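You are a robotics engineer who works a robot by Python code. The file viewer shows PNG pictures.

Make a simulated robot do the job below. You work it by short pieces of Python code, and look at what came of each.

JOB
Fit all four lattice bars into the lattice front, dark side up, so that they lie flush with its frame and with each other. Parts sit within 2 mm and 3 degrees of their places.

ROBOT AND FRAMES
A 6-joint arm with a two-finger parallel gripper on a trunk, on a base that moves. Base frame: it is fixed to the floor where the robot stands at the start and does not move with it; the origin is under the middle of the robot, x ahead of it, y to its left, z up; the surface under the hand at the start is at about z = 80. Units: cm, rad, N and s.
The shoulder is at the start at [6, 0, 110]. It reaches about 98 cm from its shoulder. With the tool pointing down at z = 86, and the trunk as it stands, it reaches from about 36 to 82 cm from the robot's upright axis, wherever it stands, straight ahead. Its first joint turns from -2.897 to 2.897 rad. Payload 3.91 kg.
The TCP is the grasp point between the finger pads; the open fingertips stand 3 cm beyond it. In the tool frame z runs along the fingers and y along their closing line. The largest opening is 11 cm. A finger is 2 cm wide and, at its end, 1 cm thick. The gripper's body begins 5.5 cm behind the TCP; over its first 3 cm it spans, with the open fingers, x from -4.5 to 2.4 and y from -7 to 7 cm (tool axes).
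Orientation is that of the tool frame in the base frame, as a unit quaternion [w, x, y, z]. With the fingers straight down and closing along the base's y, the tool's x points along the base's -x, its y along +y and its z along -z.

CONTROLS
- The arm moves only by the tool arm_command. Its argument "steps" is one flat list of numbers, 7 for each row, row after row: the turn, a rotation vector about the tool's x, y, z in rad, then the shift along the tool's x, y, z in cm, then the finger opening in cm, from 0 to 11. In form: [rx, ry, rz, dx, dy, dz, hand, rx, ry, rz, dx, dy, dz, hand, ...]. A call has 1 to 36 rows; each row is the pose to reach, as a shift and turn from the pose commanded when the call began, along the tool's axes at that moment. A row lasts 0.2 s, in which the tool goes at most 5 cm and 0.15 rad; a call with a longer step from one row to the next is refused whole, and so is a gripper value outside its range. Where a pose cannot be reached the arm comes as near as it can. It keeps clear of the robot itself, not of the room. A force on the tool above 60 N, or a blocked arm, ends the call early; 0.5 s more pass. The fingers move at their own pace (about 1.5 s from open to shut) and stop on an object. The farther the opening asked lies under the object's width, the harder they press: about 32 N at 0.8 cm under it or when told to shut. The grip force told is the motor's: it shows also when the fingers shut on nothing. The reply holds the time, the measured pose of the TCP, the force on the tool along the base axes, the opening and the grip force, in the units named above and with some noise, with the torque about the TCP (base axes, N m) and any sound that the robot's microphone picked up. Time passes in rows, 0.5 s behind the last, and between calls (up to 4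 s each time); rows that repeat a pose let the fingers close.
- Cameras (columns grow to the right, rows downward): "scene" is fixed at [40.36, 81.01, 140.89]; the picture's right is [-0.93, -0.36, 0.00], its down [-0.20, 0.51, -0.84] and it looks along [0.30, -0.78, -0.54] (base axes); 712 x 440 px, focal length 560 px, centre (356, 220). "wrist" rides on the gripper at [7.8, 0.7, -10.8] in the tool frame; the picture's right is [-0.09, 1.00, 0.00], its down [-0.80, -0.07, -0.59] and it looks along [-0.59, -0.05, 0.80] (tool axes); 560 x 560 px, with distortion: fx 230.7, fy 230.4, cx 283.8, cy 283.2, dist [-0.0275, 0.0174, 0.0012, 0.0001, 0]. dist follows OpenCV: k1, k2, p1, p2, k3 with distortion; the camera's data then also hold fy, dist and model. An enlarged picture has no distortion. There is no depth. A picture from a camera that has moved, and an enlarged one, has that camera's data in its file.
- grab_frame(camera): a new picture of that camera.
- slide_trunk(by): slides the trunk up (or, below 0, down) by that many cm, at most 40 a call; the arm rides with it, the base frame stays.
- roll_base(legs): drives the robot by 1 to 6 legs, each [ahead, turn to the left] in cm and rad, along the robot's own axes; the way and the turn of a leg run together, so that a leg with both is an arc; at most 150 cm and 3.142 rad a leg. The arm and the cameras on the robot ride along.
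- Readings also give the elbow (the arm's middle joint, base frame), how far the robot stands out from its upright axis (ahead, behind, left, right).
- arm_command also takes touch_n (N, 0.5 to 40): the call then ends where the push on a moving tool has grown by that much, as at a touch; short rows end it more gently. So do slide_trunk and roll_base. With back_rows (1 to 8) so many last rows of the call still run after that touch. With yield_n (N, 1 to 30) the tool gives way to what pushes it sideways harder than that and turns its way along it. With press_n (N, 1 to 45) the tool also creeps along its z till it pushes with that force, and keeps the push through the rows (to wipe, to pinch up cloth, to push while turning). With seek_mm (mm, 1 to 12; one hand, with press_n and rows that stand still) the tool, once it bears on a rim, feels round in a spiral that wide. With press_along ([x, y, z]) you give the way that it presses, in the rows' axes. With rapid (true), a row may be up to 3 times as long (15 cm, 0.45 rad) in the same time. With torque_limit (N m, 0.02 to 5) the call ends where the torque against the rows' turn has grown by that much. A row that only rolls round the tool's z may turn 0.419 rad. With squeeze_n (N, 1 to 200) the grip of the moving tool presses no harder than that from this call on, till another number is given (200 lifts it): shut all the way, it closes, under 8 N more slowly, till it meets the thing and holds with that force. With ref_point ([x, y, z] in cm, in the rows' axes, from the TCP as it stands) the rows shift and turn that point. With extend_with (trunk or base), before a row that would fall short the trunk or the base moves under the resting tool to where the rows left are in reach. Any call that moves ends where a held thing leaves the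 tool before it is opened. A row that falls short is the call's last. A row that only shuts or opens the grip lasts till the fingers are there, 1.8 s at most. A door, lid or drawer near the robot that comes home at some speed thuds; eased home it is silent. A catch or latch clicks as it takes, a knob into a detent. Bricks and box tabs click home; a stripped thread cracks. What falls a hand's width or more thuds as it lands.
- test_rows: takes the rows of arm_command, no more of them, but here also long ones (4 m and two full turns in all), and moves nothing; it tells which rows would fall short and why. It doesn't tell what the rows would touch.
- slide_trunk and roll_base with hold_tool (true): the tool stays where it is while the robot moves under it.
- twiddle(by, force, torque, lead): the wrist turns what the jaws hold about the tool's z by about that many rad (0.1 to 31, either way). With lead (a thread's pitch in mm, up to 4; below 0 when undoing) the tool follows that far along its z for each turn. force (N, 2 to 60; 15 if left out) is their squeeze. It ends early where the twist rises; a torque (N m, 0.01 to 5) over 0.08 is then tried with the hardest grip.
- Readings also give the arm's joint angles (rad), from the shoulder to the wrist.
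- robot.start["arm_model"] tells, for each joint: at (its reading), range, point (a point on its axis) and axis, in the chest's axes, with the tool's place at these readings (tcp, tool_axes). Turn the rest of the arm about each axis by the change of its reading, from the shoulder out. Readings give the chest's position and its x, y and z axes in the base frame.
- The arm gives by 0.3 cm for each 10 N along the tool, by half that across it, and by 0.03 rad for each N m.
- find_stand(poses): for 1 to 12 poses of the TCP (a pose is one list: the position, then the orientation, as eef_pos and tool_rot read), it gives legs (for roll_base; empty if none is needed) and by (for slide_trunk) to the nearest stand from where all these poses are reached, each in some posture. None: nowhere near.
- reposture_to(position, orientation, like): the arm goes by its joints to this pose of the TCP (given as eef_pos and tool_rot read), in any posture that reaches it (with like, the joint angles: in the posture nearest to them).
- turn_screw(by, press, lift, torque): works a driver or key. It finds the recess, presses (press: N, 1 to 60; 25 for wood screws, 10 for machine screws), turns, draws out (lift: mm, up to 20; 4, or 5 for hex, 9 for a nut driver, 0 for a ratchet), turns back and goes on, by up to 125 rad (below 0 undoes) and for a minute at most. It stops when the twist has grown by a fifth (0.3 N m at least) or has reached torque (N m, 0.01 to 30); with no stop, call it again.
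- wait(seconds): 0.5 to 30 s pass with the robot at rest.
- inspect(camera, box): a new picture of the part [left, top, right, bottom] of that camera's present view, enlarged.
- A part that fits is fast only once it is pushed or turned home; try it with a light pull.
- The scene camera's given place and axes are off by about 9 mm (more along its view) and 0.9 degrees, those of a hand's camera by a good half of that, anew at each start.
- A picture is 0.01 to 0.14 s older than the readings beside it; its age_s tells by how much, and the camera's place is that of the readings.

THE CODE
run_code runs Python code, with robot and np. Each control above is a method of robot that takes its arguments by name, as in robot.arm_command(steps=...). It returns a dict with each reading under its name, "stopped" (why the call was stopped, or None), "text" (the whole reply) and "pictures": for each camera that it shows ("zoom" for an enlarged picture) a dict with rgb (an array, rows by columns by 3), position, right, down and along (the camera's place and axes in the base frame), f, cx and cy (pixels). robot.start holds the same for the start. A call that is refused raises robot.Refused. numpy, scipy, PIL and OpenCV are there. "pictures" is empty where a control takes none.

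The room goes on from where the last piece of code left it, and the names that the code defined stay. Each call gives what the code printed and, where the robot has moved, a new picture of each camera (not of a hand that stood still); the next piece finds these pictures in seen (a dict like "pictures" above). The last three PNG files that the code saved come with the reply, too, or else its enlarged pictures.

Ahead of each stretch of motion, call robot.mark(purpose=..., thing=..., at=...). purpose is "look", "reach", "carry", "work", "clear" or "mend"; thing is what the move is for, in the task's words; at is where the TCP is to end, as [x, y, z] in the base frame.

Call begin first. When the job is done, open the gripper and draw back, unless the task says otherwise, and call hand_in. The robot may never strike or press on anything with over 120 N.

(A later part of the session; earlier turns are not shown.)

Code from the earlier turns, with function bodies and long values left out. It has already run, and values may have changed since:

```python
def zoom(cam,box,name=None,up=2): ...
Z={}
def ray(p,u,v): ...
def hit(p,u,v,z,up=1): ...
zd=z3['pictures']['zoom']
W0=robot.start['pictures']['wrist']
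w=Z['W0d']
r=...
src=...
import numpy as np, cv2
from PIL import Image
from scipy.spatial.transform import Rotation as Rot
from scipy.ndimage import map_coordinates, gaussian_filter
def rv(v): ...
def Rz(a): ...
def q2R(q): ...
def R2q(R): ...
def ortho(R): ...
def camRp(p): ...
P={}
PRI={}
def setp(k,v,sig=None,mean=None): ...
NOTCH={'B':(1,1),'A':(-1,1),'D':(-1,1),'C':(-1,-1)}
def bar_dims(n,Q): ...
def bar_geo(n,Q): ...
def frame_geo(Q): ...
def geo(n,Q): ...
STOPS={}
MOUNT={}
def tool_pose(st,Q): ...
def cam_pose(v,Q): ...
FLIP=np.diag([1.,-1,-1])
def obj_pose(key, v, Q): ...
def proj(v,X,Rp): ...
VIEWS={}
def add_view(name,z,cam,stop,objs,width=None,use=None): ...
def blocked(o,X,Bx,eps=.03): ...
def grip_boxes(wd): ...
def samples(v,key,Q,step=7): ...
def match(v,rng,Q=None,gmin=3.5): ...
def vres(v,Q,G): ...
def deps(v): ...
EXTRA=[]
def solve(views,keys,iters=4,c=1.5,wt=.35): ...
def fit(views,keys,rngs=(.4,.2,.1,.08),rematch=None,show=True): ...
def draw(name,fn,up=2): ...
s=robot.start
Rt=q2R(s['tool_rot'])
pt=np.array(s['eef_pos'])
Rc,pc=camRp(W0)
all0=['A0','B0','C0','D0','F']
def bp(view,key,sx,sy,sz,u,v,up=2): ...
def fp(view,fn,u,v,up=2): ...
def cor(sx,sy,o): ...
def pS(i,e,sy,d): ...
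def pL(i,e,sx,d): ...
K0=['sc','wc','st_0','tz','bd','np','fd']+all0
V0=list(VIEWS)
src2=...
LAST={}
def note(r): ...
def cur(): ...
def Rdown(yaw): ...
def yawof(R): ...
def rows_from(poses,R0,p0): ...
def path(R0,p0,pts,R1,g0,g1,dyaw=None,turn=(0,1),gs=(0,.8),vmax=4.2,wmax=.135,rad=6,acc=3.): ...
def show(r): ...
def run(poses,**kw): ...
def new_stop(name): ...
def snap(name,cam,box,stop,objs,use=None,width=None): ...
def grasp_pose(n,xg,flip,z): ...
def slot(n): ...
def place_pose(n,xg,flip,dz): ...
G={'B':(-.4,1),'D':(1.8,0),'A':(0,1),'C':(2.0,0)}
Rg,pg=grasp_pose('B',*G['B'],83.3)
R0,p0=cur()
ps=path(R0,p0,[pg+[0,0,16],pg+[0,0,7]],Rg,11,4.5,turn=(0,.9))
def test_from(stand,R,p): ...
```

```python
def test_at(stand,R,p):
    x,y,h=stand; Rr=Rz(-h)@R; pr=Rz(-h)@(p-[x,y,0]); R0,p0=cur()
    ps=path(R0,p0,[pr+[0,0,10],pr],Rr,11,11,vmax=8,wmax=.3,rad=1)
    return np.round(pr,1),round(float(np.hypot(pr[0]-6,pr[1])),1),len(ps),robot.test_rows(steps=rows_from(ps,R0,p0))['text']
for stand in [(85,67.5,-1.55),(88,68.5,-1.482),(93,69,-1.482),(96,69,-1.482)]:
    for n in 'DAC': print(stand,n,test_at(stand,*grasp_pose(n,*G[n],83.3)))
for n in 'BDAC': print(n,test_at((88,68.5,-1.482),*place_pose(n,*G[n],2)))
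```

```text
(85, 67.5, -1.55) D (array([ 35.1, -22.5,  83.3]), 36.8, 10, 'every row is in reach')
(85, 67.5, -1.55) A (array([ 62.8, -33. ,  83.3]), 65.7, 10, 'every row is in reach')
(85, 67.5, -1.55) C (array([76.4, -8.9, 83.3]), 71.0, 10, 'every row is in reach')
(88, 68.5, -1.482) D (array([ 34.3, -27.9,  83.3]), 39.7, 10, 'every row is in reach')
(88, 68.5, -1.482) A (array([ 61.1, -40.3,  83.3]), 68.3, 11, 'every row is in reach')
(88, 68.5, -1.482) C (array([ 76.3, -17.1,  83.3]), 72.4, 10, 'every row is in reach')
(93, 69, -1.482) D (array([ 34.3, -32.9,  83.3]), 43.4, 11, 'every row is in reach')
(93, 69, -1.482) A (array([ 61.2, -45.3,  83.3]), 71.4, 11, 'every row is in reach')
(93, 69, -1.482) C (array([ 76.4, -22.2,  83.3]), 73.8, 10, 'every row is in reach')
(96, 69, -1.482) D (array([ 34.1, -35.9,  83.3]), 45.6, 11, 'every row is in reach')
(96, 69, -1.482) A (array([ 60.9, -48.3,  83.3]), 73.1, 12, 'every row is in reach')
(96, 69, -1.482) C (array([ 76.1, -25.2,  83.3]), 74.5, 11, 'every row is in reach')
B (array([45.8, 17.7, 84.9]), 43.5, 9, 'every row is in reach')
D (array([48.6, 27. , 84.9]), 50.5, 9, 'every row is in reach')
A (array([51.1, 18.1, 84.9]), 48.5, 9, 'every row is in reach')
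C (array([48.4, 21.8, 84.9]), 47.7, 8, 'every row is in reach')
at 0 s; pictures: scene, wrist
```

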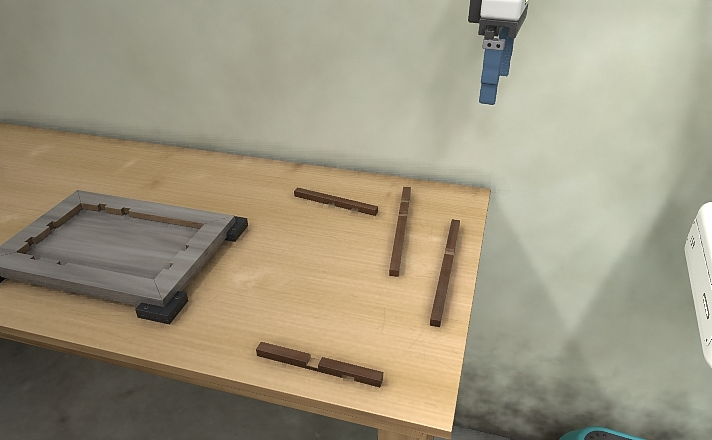

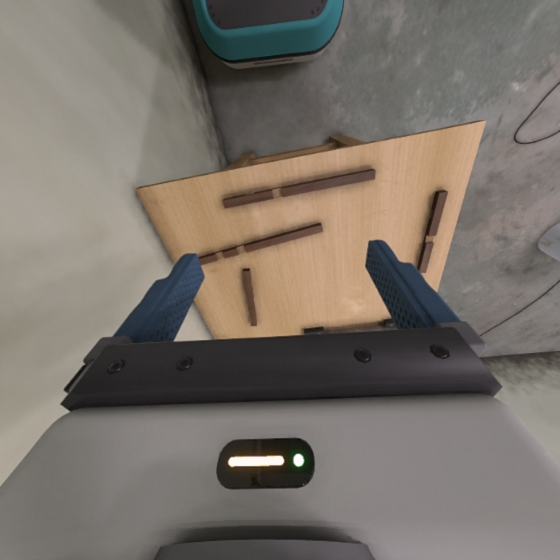

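```python
Rg,pg=grasp_pose('B',*G['B'],83.3); R0,p0=cur()
robot.mark(purpose='reach',thing='long lattice bar with both notches up',at=[float(v) for v in pg])
r=run(path(R0,p0,[pg+[0,0,14],pg+[0,0,6]],Rg,11,4.5,turn=(0,.92)))
print('aim',pg+[0,0,6],yawof(Rg))
w=new_stop('1')
snap('w1a','wrist',[170,0,400,230],'1',all0,use=all0[:4])
snap('w1b','wrist',[170,130,400,360],'1',all0,use=all0[:4])
snap('w1c','wrist',[0,20,320,340],'1',all0,use=all0[:4])
snap('w1d','wrist',[240,20,560,340],'1',all0,use=all0[:4])
V1=['w1a','w1b','w1c','w1d']
Image.fromarray(np.vstack([np.hstack([draw(n,None,1) for n in V1[:2]]),np.hstack([draw(n,None,1) for n in V1[2:]])])).save('d1.png')
```

```text
{'stopped': None, 'clock': 3.4, 'eef_pos': [64.21, -4.45, 89.34], 'tool_rot': [-0.003, 0.628, 0.779, 0.0], 'wrist_force': [-0.2, 0.2, -0.3], 'wrist_torque': [0.01, -0.04, -0.01], 'gripper_width': 4.46, 'grasp_force': 0.0, 'joint angles': [0.077, 0.798, 0.0, 1.628, 0.003, 0.719, 1.278], 'robot x, y, heading': [0.22, -0.12, -0.004], 'chest position': [0.14, 0.02, 109.91]}
["joints allow a turn about the tool's z of: [1.745, -4.189]"]
aim [64.202 -4.643 89.3  ] 1.7831376467123197
stop 1 [64.2   -4.479 89.126] yaw 1.7857 z [-0.002  0.003 -1.   ] vs readings [-0.01  -0.029 -0.214] [-0.001 -0.003  0.001]
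at 3 s; pictures: scene, wrist, d1.png
```

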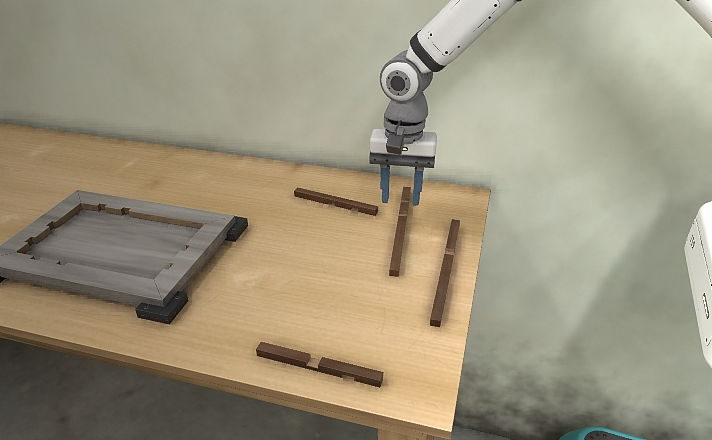

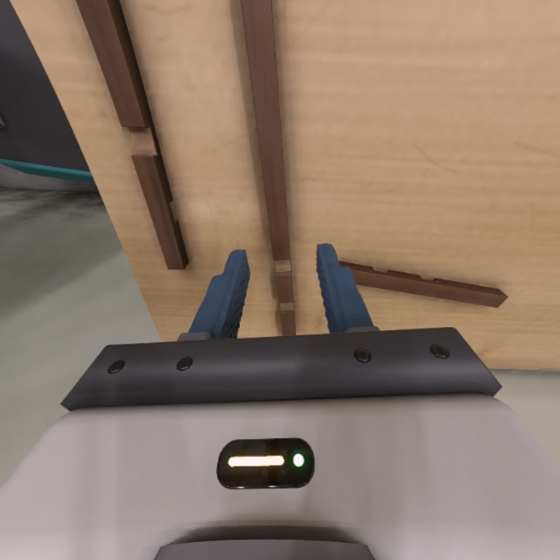

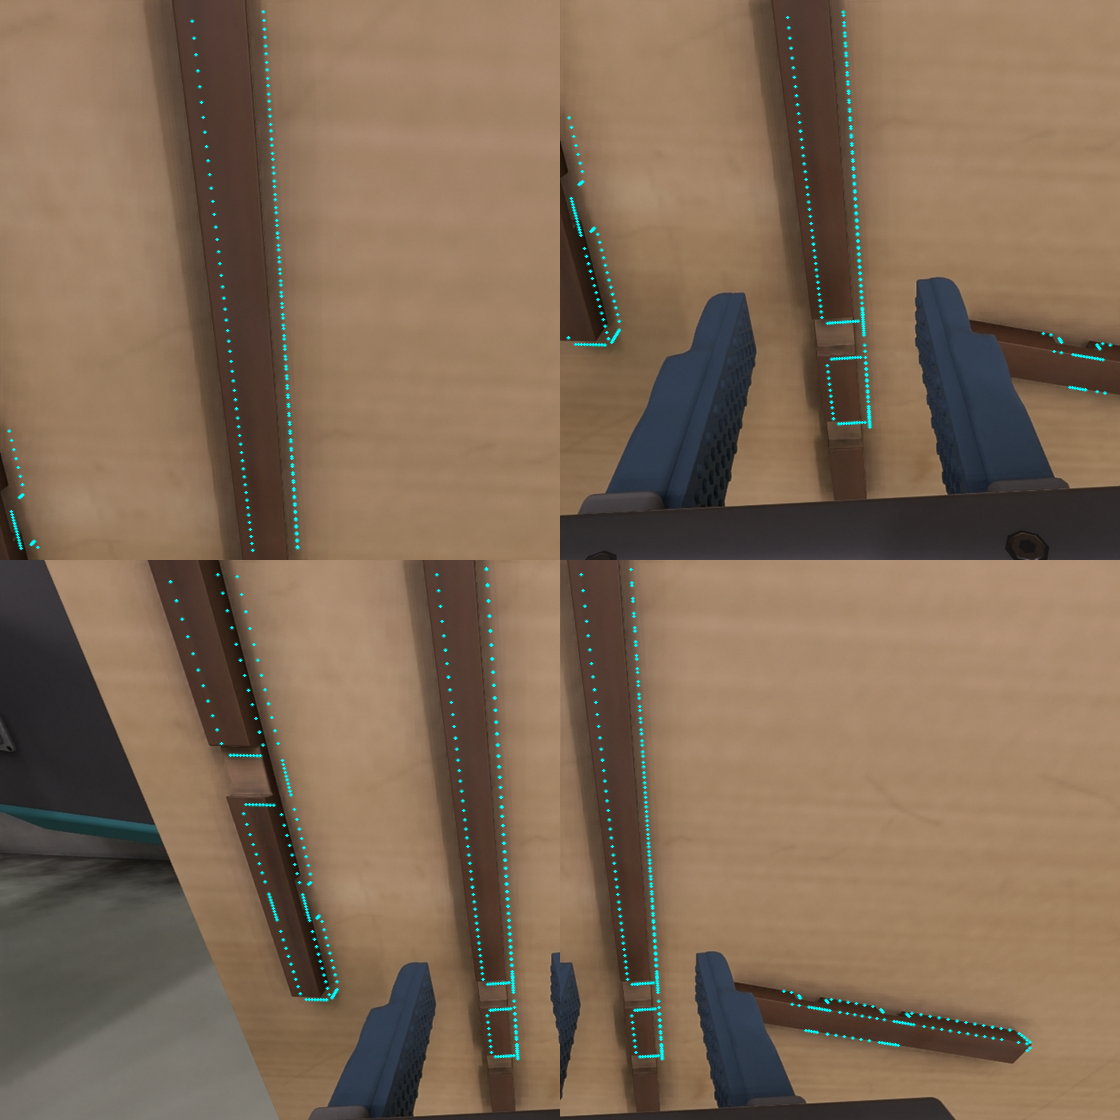

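```python
print(seen['wrist']['position'],w['position'])
def grip_boxes(wd):
    B=[[[-4.8,-7.3,-9],[2.4,7.3,-5.9]]]
    for s in(1,-1):
        for (hx,t,z0,z1) in((1.15,1.2,0,3.1),(1.2,2.0,-5.5,0)):
            y=sorted([s*(wd/2-.1),s*(wd/2+t)]); B.append([[-hx,y[0],z0],[hx,y[1],z1]])
    return np.array(B,float)
K1=K0+['st_1']
for n in V1: match(VIEWS[n],.8)
solve(V0+V1,K1,iters=2,c=12); 
C=fit(V0+V1,K1,rngs=(.4,.2,.1,.08),rematch=V1)
Image.fromarray(np.vstack([np.hstack([draw(n,None,1) for n in V1[:2]]),np.hstack([draw(n,None,1) for n in V1[2:]])])).save('d1.png')
def fingers_overlay(v,wd,up=2):
    im=cv2.resize(v['rgb'],None,fx=up,fy=up,interpolation=cv2.INTER_CUBIC); Rp=cam_pose(v,P); R,p=tool_pose(v['stop'],P)
    for s in(1,-1):
        for x in(1,-1):
            for t in(0,1):
                for z in(3,0):
                    u=proj(v,p+R@np.array([x,s*(wd/2+t),z]),Rp)[0]*up-.5; cv2.circle(im,(int(u[0]),int(u[1])),3,(255,0,0) if z else (255,255,0),-1)
    return im
snap('f1','wrist',[215,225,355,365],'1',[]); snap('f1s','scene',[345,150,463,223],'1',[])
Image.fromarray(fingers_overlay(VIEWS['f1'],4.5)).save('d2.png'); Image.fromarray(fingers_overlay(VIEWS['f1s'],4.5)).save('d3.png')
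```

```text
[ 63.34   3.31 100.01] [ 63.34   3.31 100.01]
sc [-0.008  0.002  0.001 -0.206  0.131  0.659] +- [0.001 0.004 0.003 0.459 0.344 0.507]
wc [ 0.     0.    -0.005  0.071  0.235 -0.021] +- [0.003 0.004 0.004 0.16  0.149 0.391]
st_0 [ 0.     0.    -0.    -0.005  0.003  0.007] +- [0.003 0.003 0.002 0.06  0.06  0.059]
tz [80.255] +- [0.396]
bd [28.372 18.288  1.598  1.342  1.724] +- [0.122 0.084 0.011 0.017 0.024]
np [ 8.889  3.652  4.628 -0.612] +- [0.047 0.026 0.033 0.022]
fd [13.411  8.36   4.064  0.85   1.656] +- [0.065 0.042 0.025 0.022 0.039]
A0 [53.213  4.31  -1.462] +- [0.13  0.128 0.005]
B0 [64.113 -4.688 -1.358] +- [0.126 0.124 0.005]
C0 [79.393 -8.819  3.082] +- [0.162 0.171 0.006]
D0 [64.855 32.018 -3.092] +- [0.232 0.23  0.005]
F [109.907  19.998  83.195   0.088  -0.     -0.   ] +- [0.33  0.38  0.42  0.005 0.    0.   ]
st_1 [-0.     0.001  0.001  0.003 -0.003 -0.007] +- [0.003 0.003 0.002 0.06  0.06  0.058]
{'sC': (145, 0.17), 'sAB1': (258, 0.22), 'sAB2': (190, 0.19), 'sF1': (107, 0.18), 'sF2': (151, 0.18), 'sF3': (129, 0.11), 'sD': (164, 0.14), 'W0': (177, 0.2), 'W0b': (76, 0.42), 'w1a': (67, 0.44), 'w1b': (134, 0.3), 'w1c': (152, 0.31), 'w1d': (136, 0.32)}
at 3 s; pictures: d1.png, d2.png, d3.png
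```

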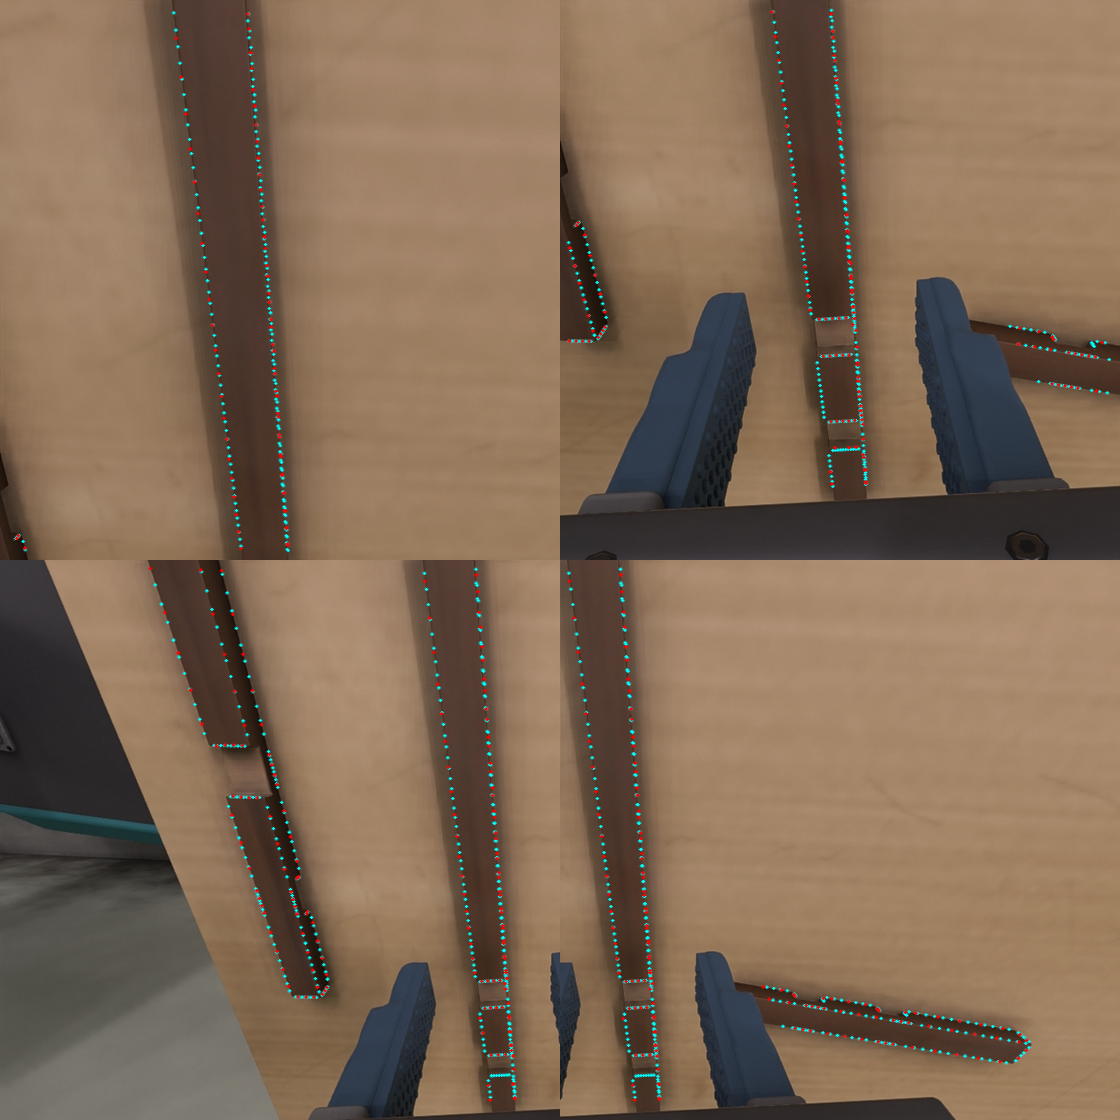

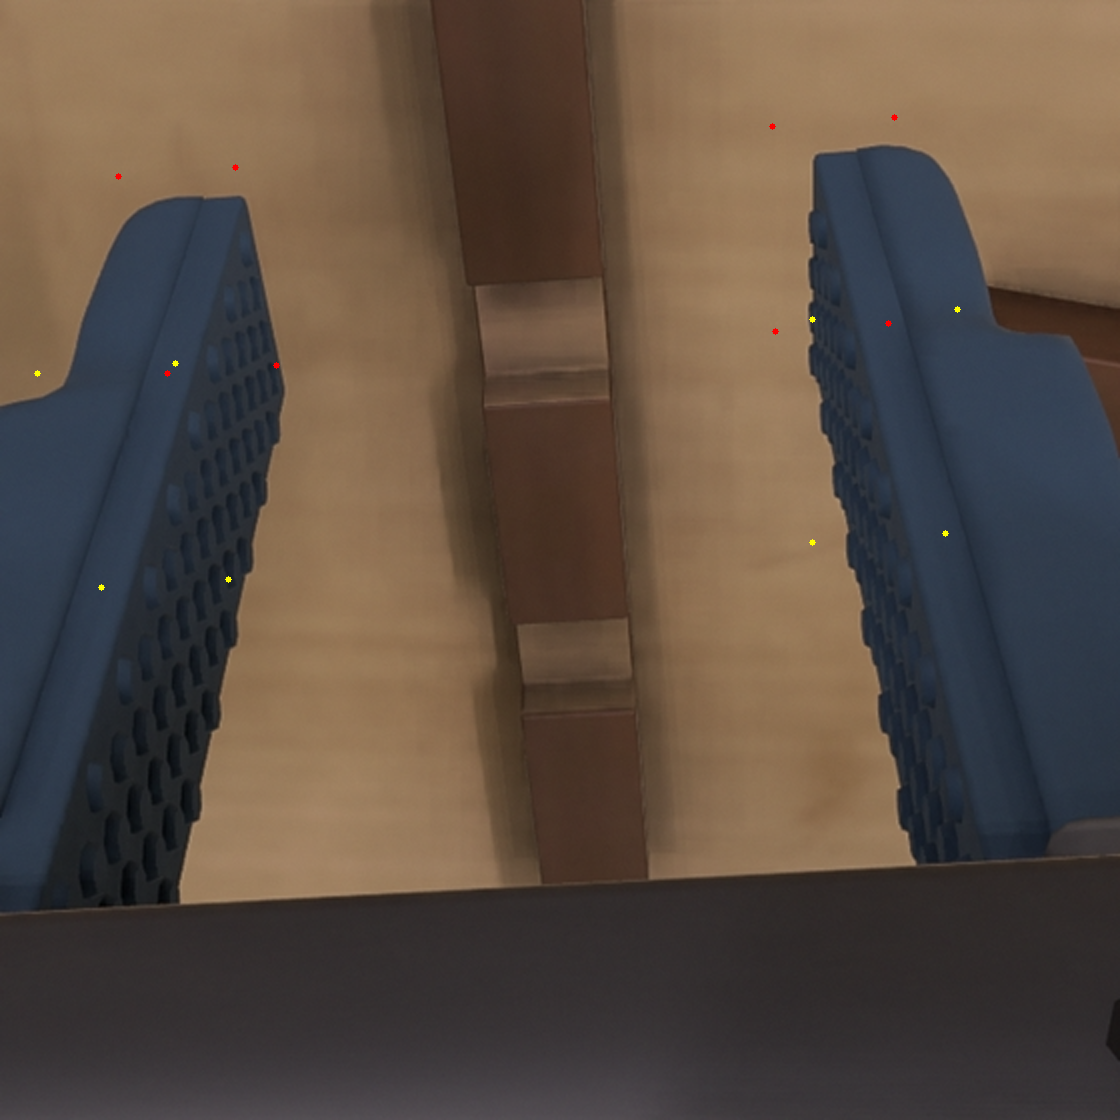

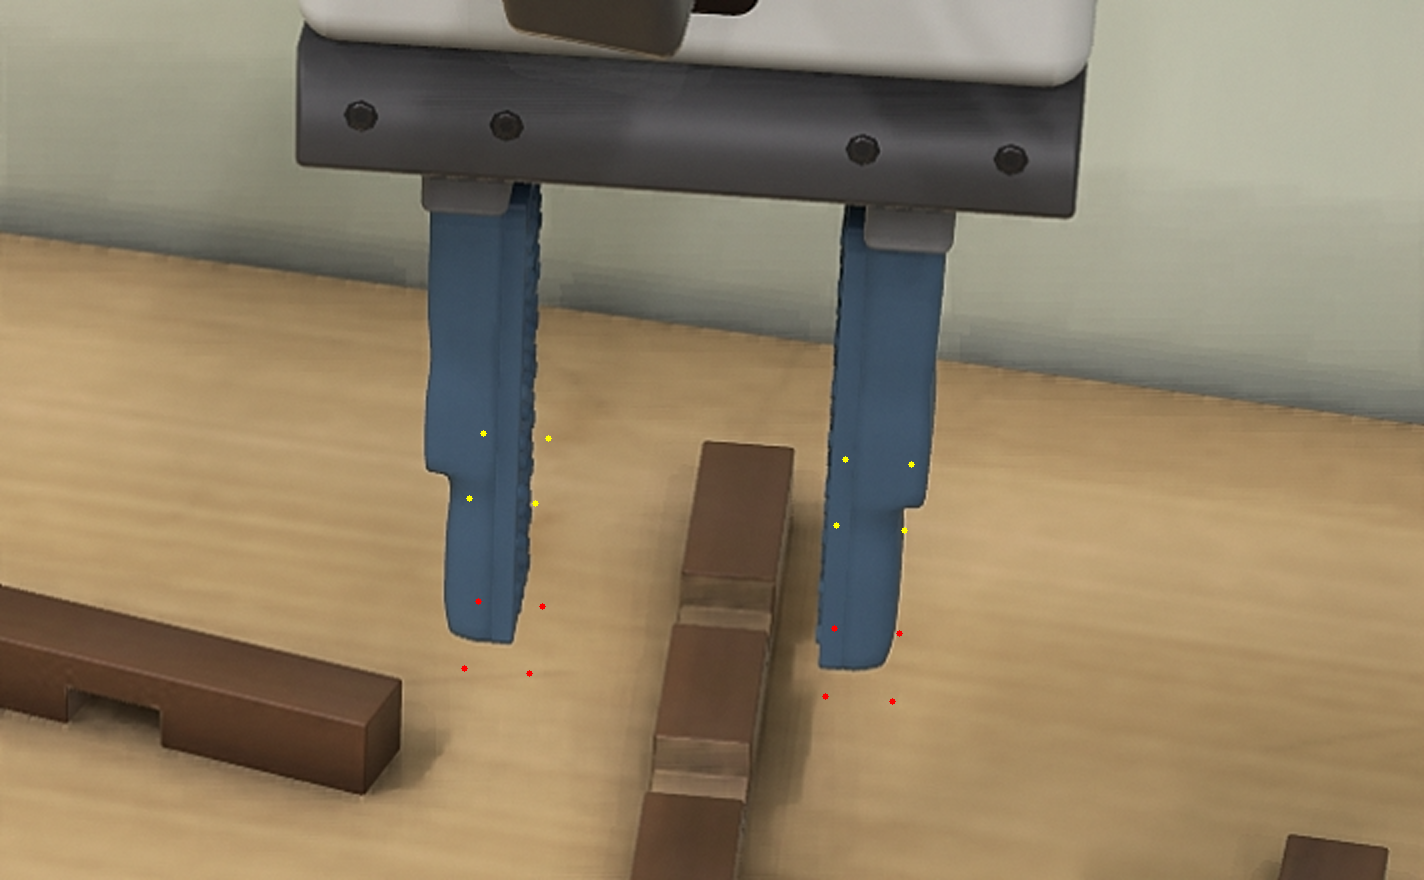

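```python
_op=obj_pose
def obj_pose(key,v,Q):
    if key=='T': return tool_pose(v['stop'],Q)
    return _op(key,v,Q)
setp('T',[1.0,.07,3.0],[.06,.06,.08])
def tp(view,sx,sy,wd,u,v,up=2): VIEWS[view]['pts'].append(('T',lambda Q:[sx*Q['T'][0],sy*(wd/2+Q['T'][1]),Q['T'][2]],np.array([u+.5,v+.5])/up))
for k in range(6):
    for a in [('f1',1,-1,4.5,244,197),('f1',-1,-1,4.5,284,388),('f1',1,1,4.5,814,155),('f1s',1,1,4.5,513,644),('f1s',1,-1,4.5,820,667),
          ('W0',1,-1,11,40,637),('W0',-1,-1,11,86,769),('W0',1,1,11,997,567),('W0',-1,1,11,976,708)]: tp(*a)
V1+=['f1','f1s']; K1+=['T']
solve(V0+V1,K1,iters=3,c=20)
C=fit(V0+V1,K1,rngs=(.1,.08))
Image.fromarray(fingers_overlay(VIEWS['f1'],4.5)).save('d2.png'); Image.fromarray(fingers_overlay(VIEWS['f1s'],4.5)).save('d3.png')
```

```text
sc [-0.008  0.002  0.001  0.051  0.514  1.281] +- [0.001 0.003 0.002 0.333 0.137 0.338]
wc [ 0.002  0.001 -0.006 -0.002  0.005  0.484] +- [0.003 0.003 0.003 0.064 0.05  0.112]
st_0 [ 0.001  0.001  0.    -0.028  0.024 -0.009] +- [0.002 0.003 0.002 0.057 0.056 0.057]
tz [79.827] +- [0.126]
bd [28.268 18.222  1.597  1.336  1.719] +- [0.098 0.067 0.01  0.017 0.024]
np [ 8.858  3.64   4.611 -0.611] +- [0.04  0.025 0.031 0.022]
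fd [13.363  8.331  4.049  0.847  1.65 ] +- [0.055 0.037 0.023 0.022 0.038]
A0 [53.076  4.2   -1.461] +- [0.068 0.079 0.004]
B0 [63.939 -4.76  -1.358] +- [0.062 0.077 0.004]
C0 [79.172 -8.872  3.083] +- [0.095 0.106 0.004]
D0 [64.663 31.816 -3.092] +- [0.147 0.137 0.004]
F [109.559  19.86   82.756   0.089  -0.     -0.   ] +- [0.261 0.262 0.205 0.004 0.    0.   ]
st_1 [-0.001  0.     0.     0.028 -0.023  0.016] +- [0.003 0.002 0.002 0.057 0.056 0.057]
T [0.955 0.074 2.979] +- [0.02  0.024 0.078]
{'sC': (145, 0.14), 'sAB1': (258, 0.18), 'sAB2': (190, 0.1), 'sF1': (107, 0.18), 'sF2': (151, 0.18), 'sF3': (129, 0.1), 'sD': (163, 0.19), 'W0': (241, 0.24), 'W0b': (82, 0.35), 'w1a': (67, 0.4), 'w1b': (136, 0.29), 'w1c': (153, 0.33), 'w1d': (137, 0.32), 'f1': (36, 0.2), 'f1s': (24, 0.09)}
at 3 s; pictures: d2.png, d3.png
```

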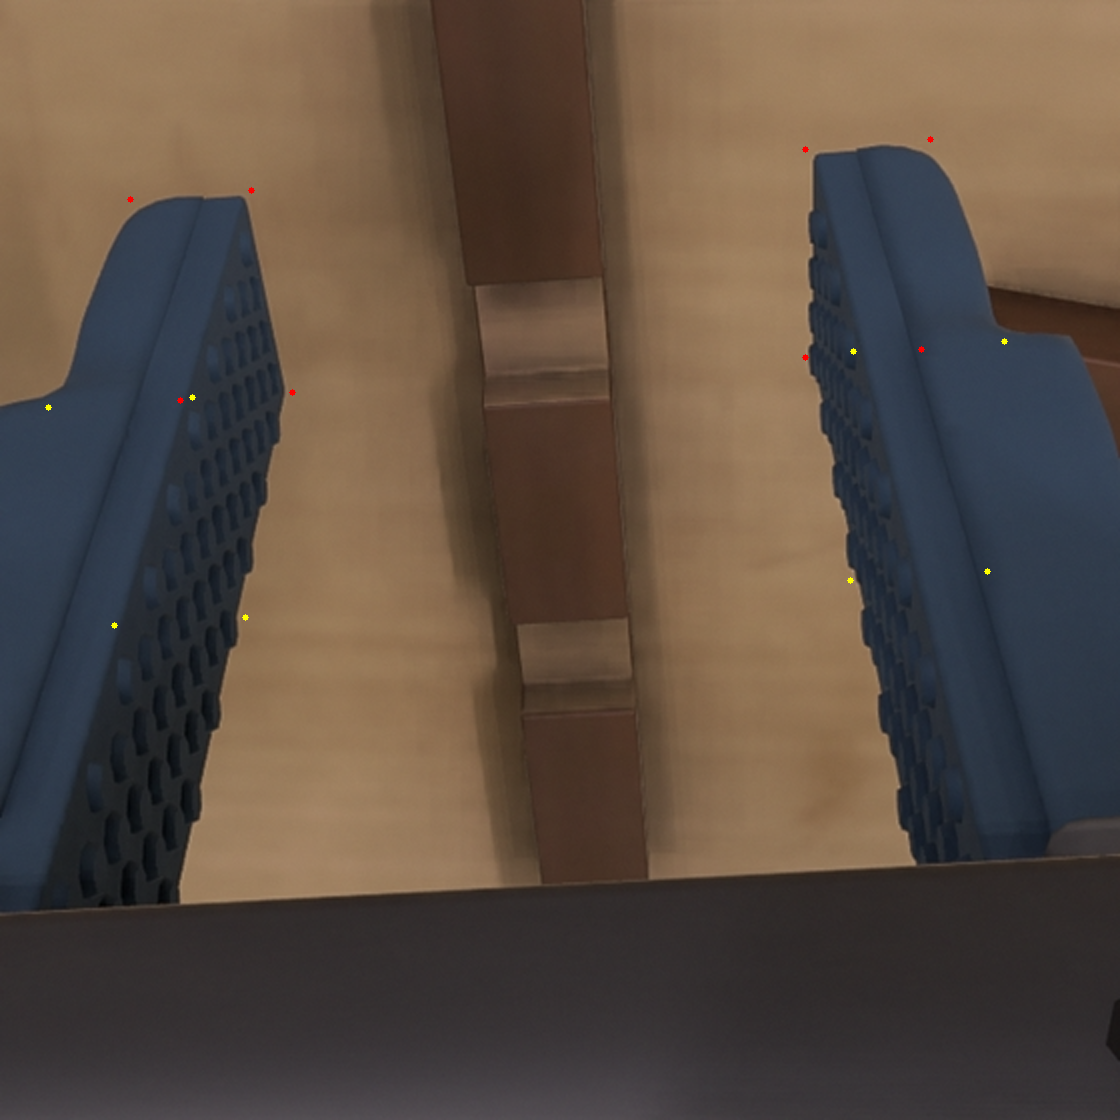

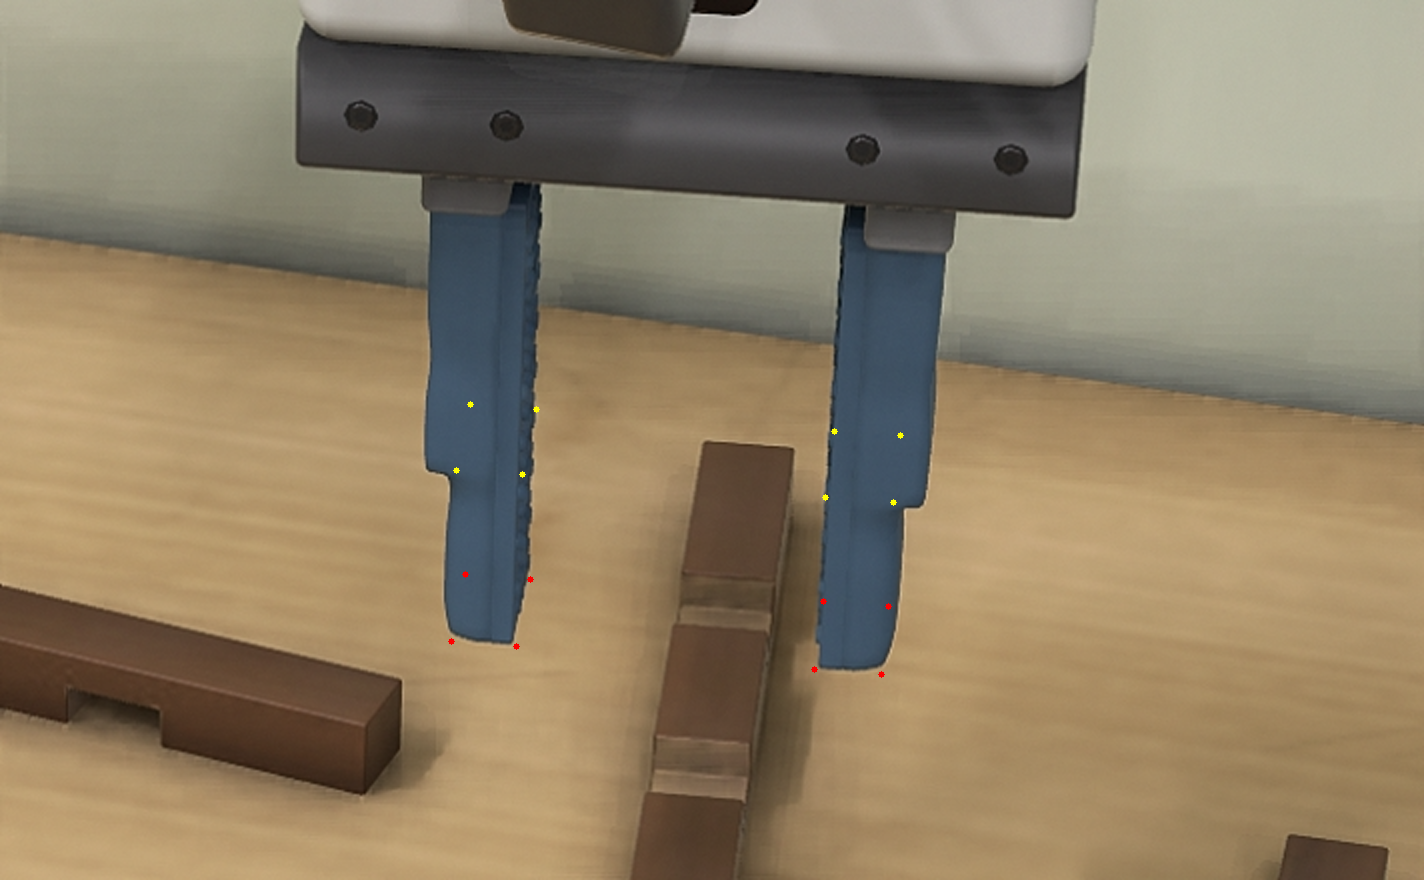

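```python
def run(poses,frm=None,**kw):
    R0,p0=frm or cur(); r=note(robot.arm_command(steps=rows_from(poses,R0,p0),**kw)); show(r); return r
def pick(n,stop,g0=4.5,zt=.3):
    R0,p0=tool_pose(stop,P); Rg,pg=grasp_pose(n,*G[n],P['tz'][0]+3+zt)
    print('from',p0,'to',pg,'dyaw',(yawof(Rg)-yawof(R0)+np.pi)%(2*np.pi)-np.pi)
    mid=np.array([pg[0],pg[1],pg[2]+.5*(p0[2]-pg[2])])
    ps=path(R0,p0,[mid,pg],Rg,g0,2.8,turn=(0,.6),gs=(.3,1),vmax=2.2,rad=2,acc=2)
    ps+=[(Rg,pg,0)]
    return run(ps,frm=(R0,p0))
r=pick('B','1')
w=new_stop('2')
```

```text
from [64.229 -4.502 89.141] to [63.855 -4.369 83.127] dyaw -0.0021971511366309926
{'stopped': None, 'clock': 5.2, 'eef_pos': [63.95, -4.29, 84.38], 'tool_rot': [0.009, 0.63, 0.776, 0.003], 'wrist_force': [2.8, 1.4, 25.0], 'wrist_torque': [-0.14, -0.08, -0.05], 'gripper_width': 0.0, 'grasp_force': 25.2, 'joint angles': [0.073, 0.88, 0.0, 1.639, -0.005, 0.607, 1.295], 'robot x, y, heading': [0.22, -0.12, -0.004], 'chest position': [-0.18, 0.05, 109.99]}
["joints allow a turn about the tool's z of: [1.745, -4.189]"]
stop 2 [63.986 -4.373 84.204] yaw 1.7802 z [ 0.017 -0.004 -1.   ] vs readings [ 0.036 -0.083 -0.176] [0.003 0.001 0.002]
at 5 s; pictures: scene, wrist
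```

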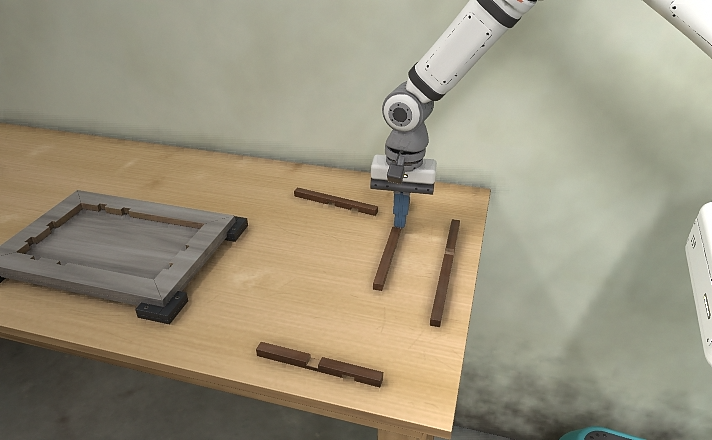

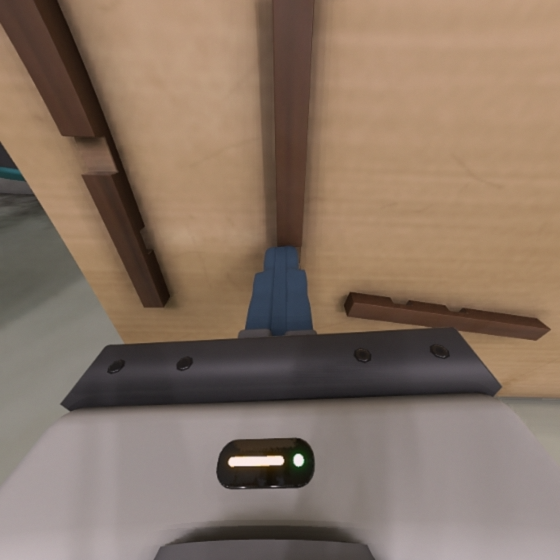

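```python
print(r['text'])
R0,p0=tool_pose('1',P); Rg,pg=grasp_pose('B',*G['B'],P['tz'][0]+3.3)
for R_,p_,g_ in path(R0,p0,[np.array([pg[0],pg[1],pg[2]+3]),pg],Rg,4.5,2.8,turn=(0,.6),gs=(.3,1),vmax=2.2,rad=2,acc=2): print(p_,g_)
a=zoom('scene',[335,180,465,300],'d1.png'); b=zoom('wrist',[180,140,400,360],'d2.png')
```

```text
clock: 5.2
eef_pos: [63.95, -4.29, 84.38]
tool_rot: [0.009, 0.63, 0.776, 0.003]
wrist_force: [2.8, 1.4, 25.0]
wrist_torque: [-0.14, -0.08, -0.05]
gripper_width: 0.0
grasp_force: 25.2
joint angles: [0.073, 0.88, 0.0, 1.639, -0.005, 0.607, 1.295]
elbow: [39.25, -2.33, 132.82]
joints allow a turn about the tool's z of: [1.745, -4.189]
trunk travel left (down, up): [-52.5, 8.5]
robot x, y, heading: [0.22, -0.12, -0.004]
stands out: [69.9, 26.0, 26.3, 26.3]
chest position: [-0.18, 0.05, 109.99]
chest axes: [[1.0, 0.0, 0.0014], [0.0, 1.0, -0.0004], [-0.0014, 0.0004, 1.0]]
[64.167 -4.48  88.643] 4.5
[63.992 -4.418 87.145] 4.453925085365943
[63.866 -4.373 85.138] 3.599427763599754
[63.855 -4.369 83.63 ] 2.9344617303340863
[63.855 -4.369 83.127] 2.8
at 5 s; pictures: d1.png, d2.png
```

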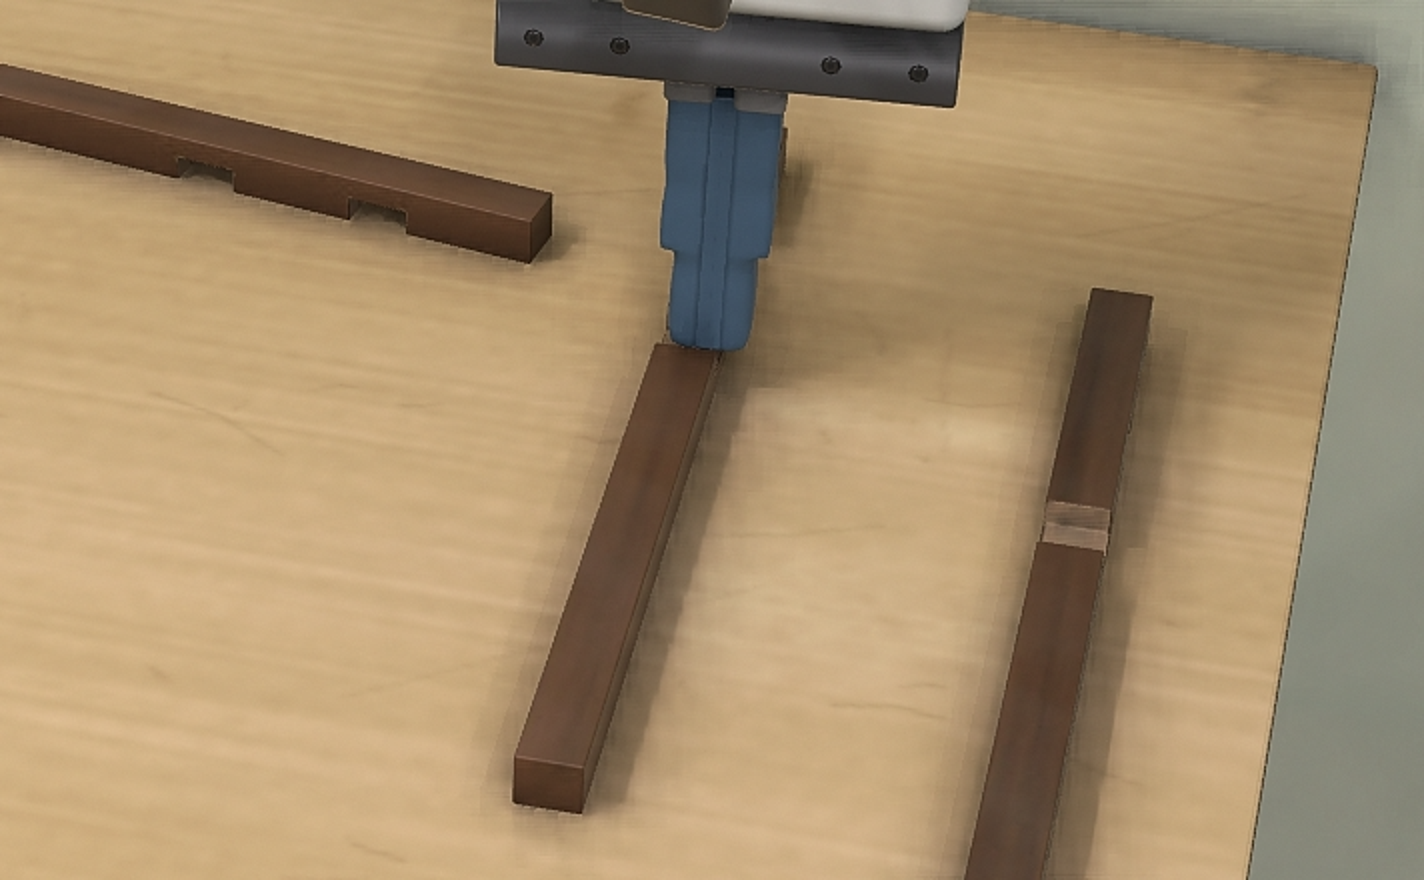

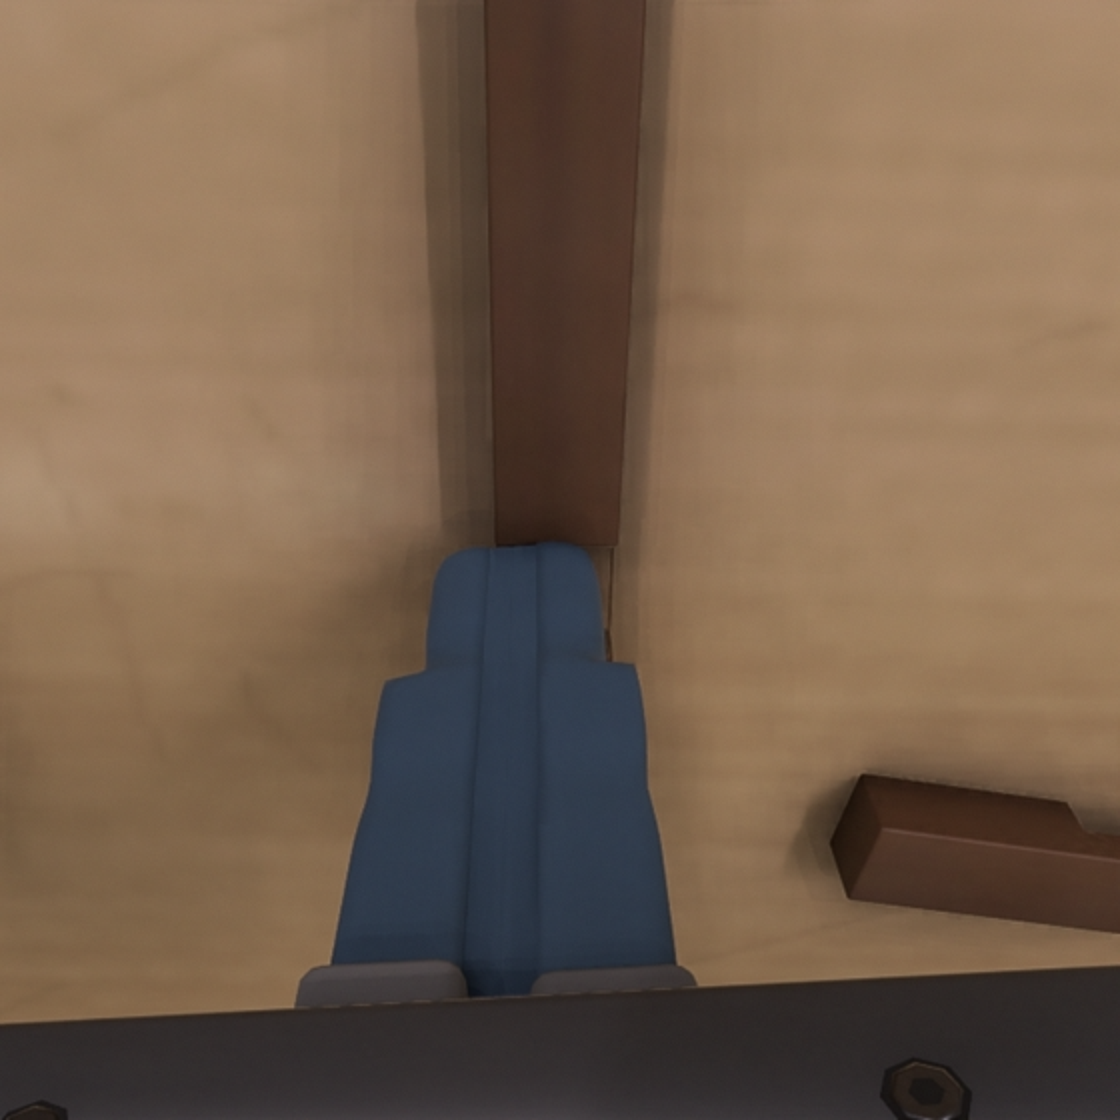

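```python
e=hit(a,548,765,81.17,2); print(e)
setp('B0b',P['B0']+[0.3,4,.1])
ob2=['A0','B0b','C0','D0','F']
snap('s2a','scene',[335,180,465,300],'2',ob2,use=['A0','B0b','C0'],width=0)
snap('s2b','scene',[340,228,458,301],'2',ob2,use=['A0','B0b'],width=0)
snap('w2a','wrist',[170,40,400,270],'2',ob2,use=['B0b'],width=0)
snap('w2c','wrist',[0,20,320,340],'2',ob2,use=['A0','B0b'],width=0)
snap('w2d','wrist',[240,20,560,340],'2',ob2,use=['C0','B0b'],width=0)
V2=['s2a','s2b','w2a','w2c','w2d']
for q in [('s2a','B0b',-1,1,1,514,758),('s2a','B0b',-1,-1,1,584,767)]: bp(*q)
VIEWS['s2a']['pts'].append(('B0b',lambda Q:[Q['np'][1]-Q['bd'][4]/2,Q['bd'][2]/2,Q['bd'][3]],np.array([655.5,344.5])/2))
solve(['s2a'],['B0b'],iters=4,c=50); VIEWS['s2a']['pts']=[]; print(P['B0b'])
_=fit(V2,['B0b','st_2'],rngs=(.3,.15,.08))
print('moved',P['B0b']-P['B0'])
draw('s2a','d1.png'); Image.fromarray(np.hstack([draw(n,None,1) for n in V2[2:]])).save('d2.png')
```

```text
[63.094 11.94  81.17 ]
[64.096 -0.582 -1.446]
B0b [64.111 -0.59  -1.446] +- [0.012 0.027 0.001]
st_2 [-0.     0.    -0.001  0.06   0.052  0.017] +- [0.002 0.002 0.001 0.013 0.021 0.02 ]
{'s2a': (249, 0.16), 's2b': (254, 0.22), 'w2a': (44, 0.11), 'w2c': (108, 0.31), 'w2d': (100, 0.17)}
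moved [ 0.172  4.17  -0.088]
at 5 s; pictures: d1.png, d2.png
```

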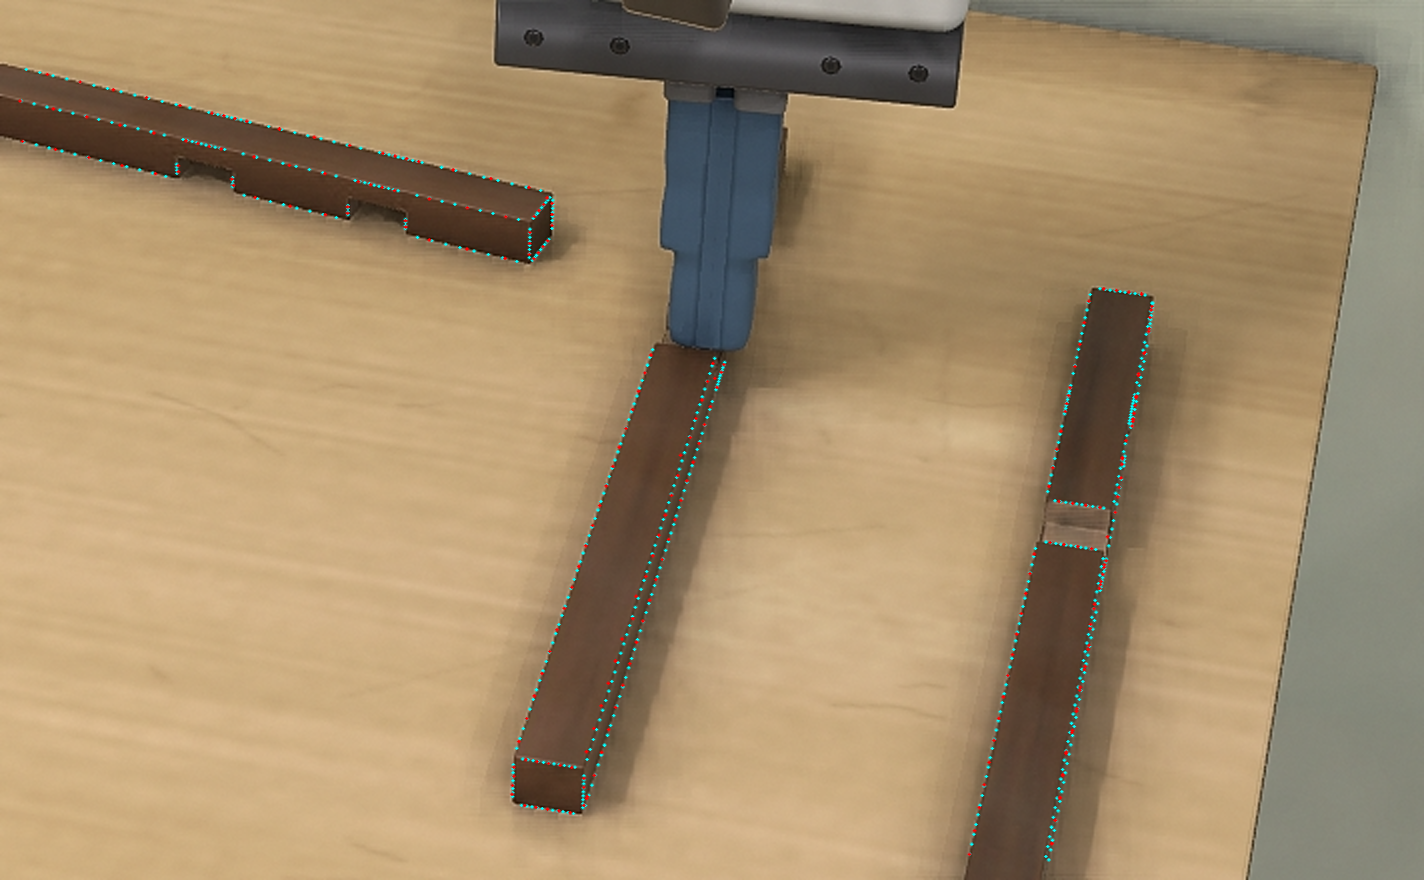

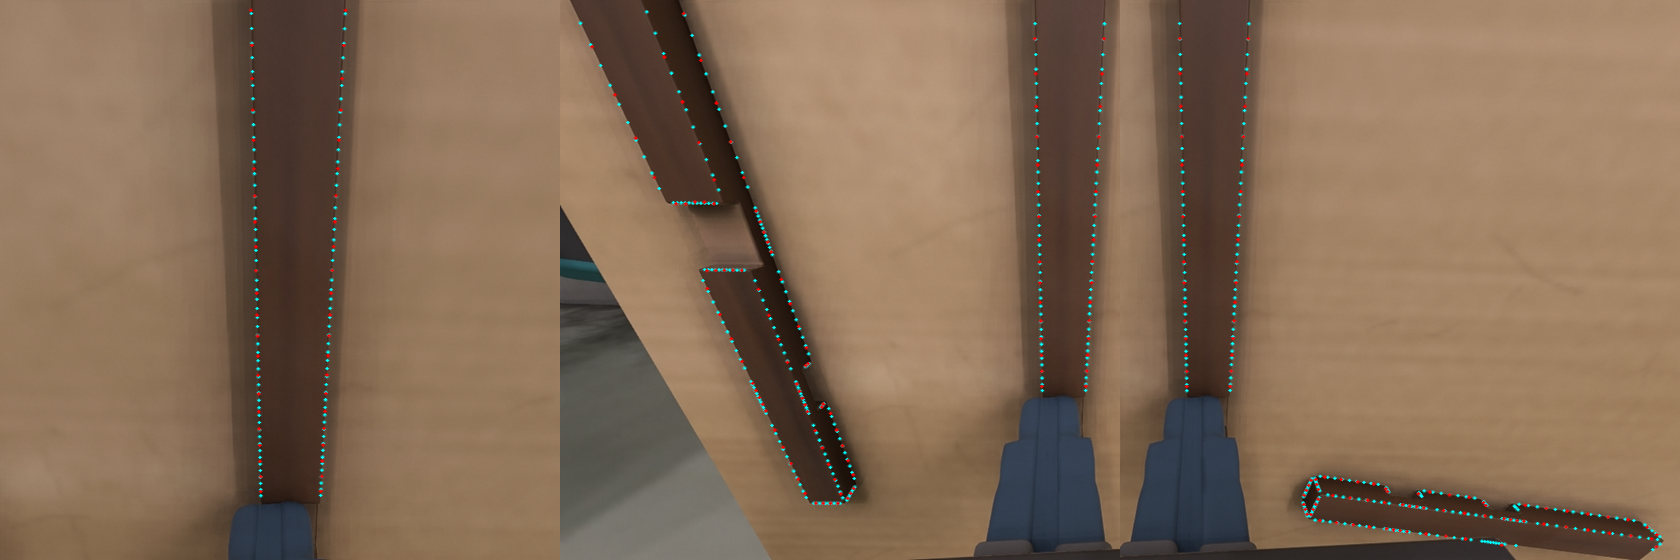

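```python
KEY={'A':'A0','B':'B0b','C':'C0','D':'D0'}
def grasp_pose(n,xg,flip,z):
    q=P[KEY[n]]; return Rdown(q[2]+np.pi*flip),np.array([q[0]+xg*np.cos(q[2]),q[1]+xg*np.sin(q[2]),z])
Rc0,pc0=Rg,pg
Rg,pg=grasp_pose('B',*G['B'],P['tz'][0]+3.3)
robot.mark(purpose='mend',thing='long lattice bar with both notches up',at=[float(v) for v in pg])
ps=path(Rc0,pc0,[pc0+[0,0,4],pg+[0,0,4]],Rg,0,4.5,turn=(.45,1),gs=(.4,.9),vmax=1.6,rad=1.2,acc=2)
for x in ps: print(x[1],round(x[2],2))
r=run(ps,frm=(Rc0,pc0))
print('aim',pg+[0,0,4],yawof(Rg))
def std_views(st,objs,use=None,boxes=None):
    names=[]
    for k,b in (boxes or {'a':[170,20,400,250],'b':[190,170,380,360],'c':[0,20,320,340],'d':[240,20,560,340]}).items():
        snap('w'+st+k,'wrist',b,st,objs,use=use); names.append('w'+st+k)
    return names
def sheet(names,fn):
    ims=[draw(n,None,1) for n in names]
    while len(ims)%2: ims.append(np.zeros_like(ims[0]))
    Image.fromarray(np.vstack([np.hstack(ims[i:i+2]) for i in range(0,len(ims),2)])).save(fn)
w=new_stop('3'); V3=std_views('3',ob2,use=ob2[:4])
_=fit(V3,['st_3'],rngs=(.3,.15,.08)); sheet(V3,'d1.png')
```

```text
[63.855 -4.369 83.509] 0.0
[63.855 -4.369 84.655] 0.0
[63.856 -4.346 86.181] 0.0
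[63.911 -3.238 87.075] 1.7
[63.986 -1.717 87.127] 3.82
[64.043 -0.574 87.127] 4.5
[64.062 -0.193 87.127] 4.5
{'stopped': None, 'clock': 6.9, 'eef_pos': [64.03, -0.26, 87.43], 'tool_rot': [0.004, 0.662, 0.749, -0.001], 'wrist_force': [-0.4, 0.9, -0.7], 'wrist_torque': [0.02, 0.03, -0.04], 'gripper_width': 4.54, 'grasp_force': 0.0, 'joint angles': [0.002, 0.822, 0.0, 1.648, -0.009, 0.668, 1.456], 'robot x, y, heading': [0.22, -0.12, -0.004], 'chest position': [0.02, -0.01, 109.98]}
["joints allow a turn about the tool's z of: [1.571, -4.363]"]
aim [64.062 -0.193 87.127] 1.6955964888725232
stop 3 [63.938 -0.287 87.197] yaw 1.6945 z [ 0.005 -0.005 -1.   ] vs readings [-0.092 -0.027 -0.233] [ 0.002 -0.     0.001]
st_3 [-0.002 -0.003  0.    -0.058  0.003 -0.175] +- [0.002 0.002 0.002 0.018 0.033 0.028]
{'w3a': (24, 1.01), 'w3b': (39, 0.59), 'w3c': (103, 0.9), 'w3d': (65, 0.47)}
at 7 s; pictures: scene, wrist, d1.png
```

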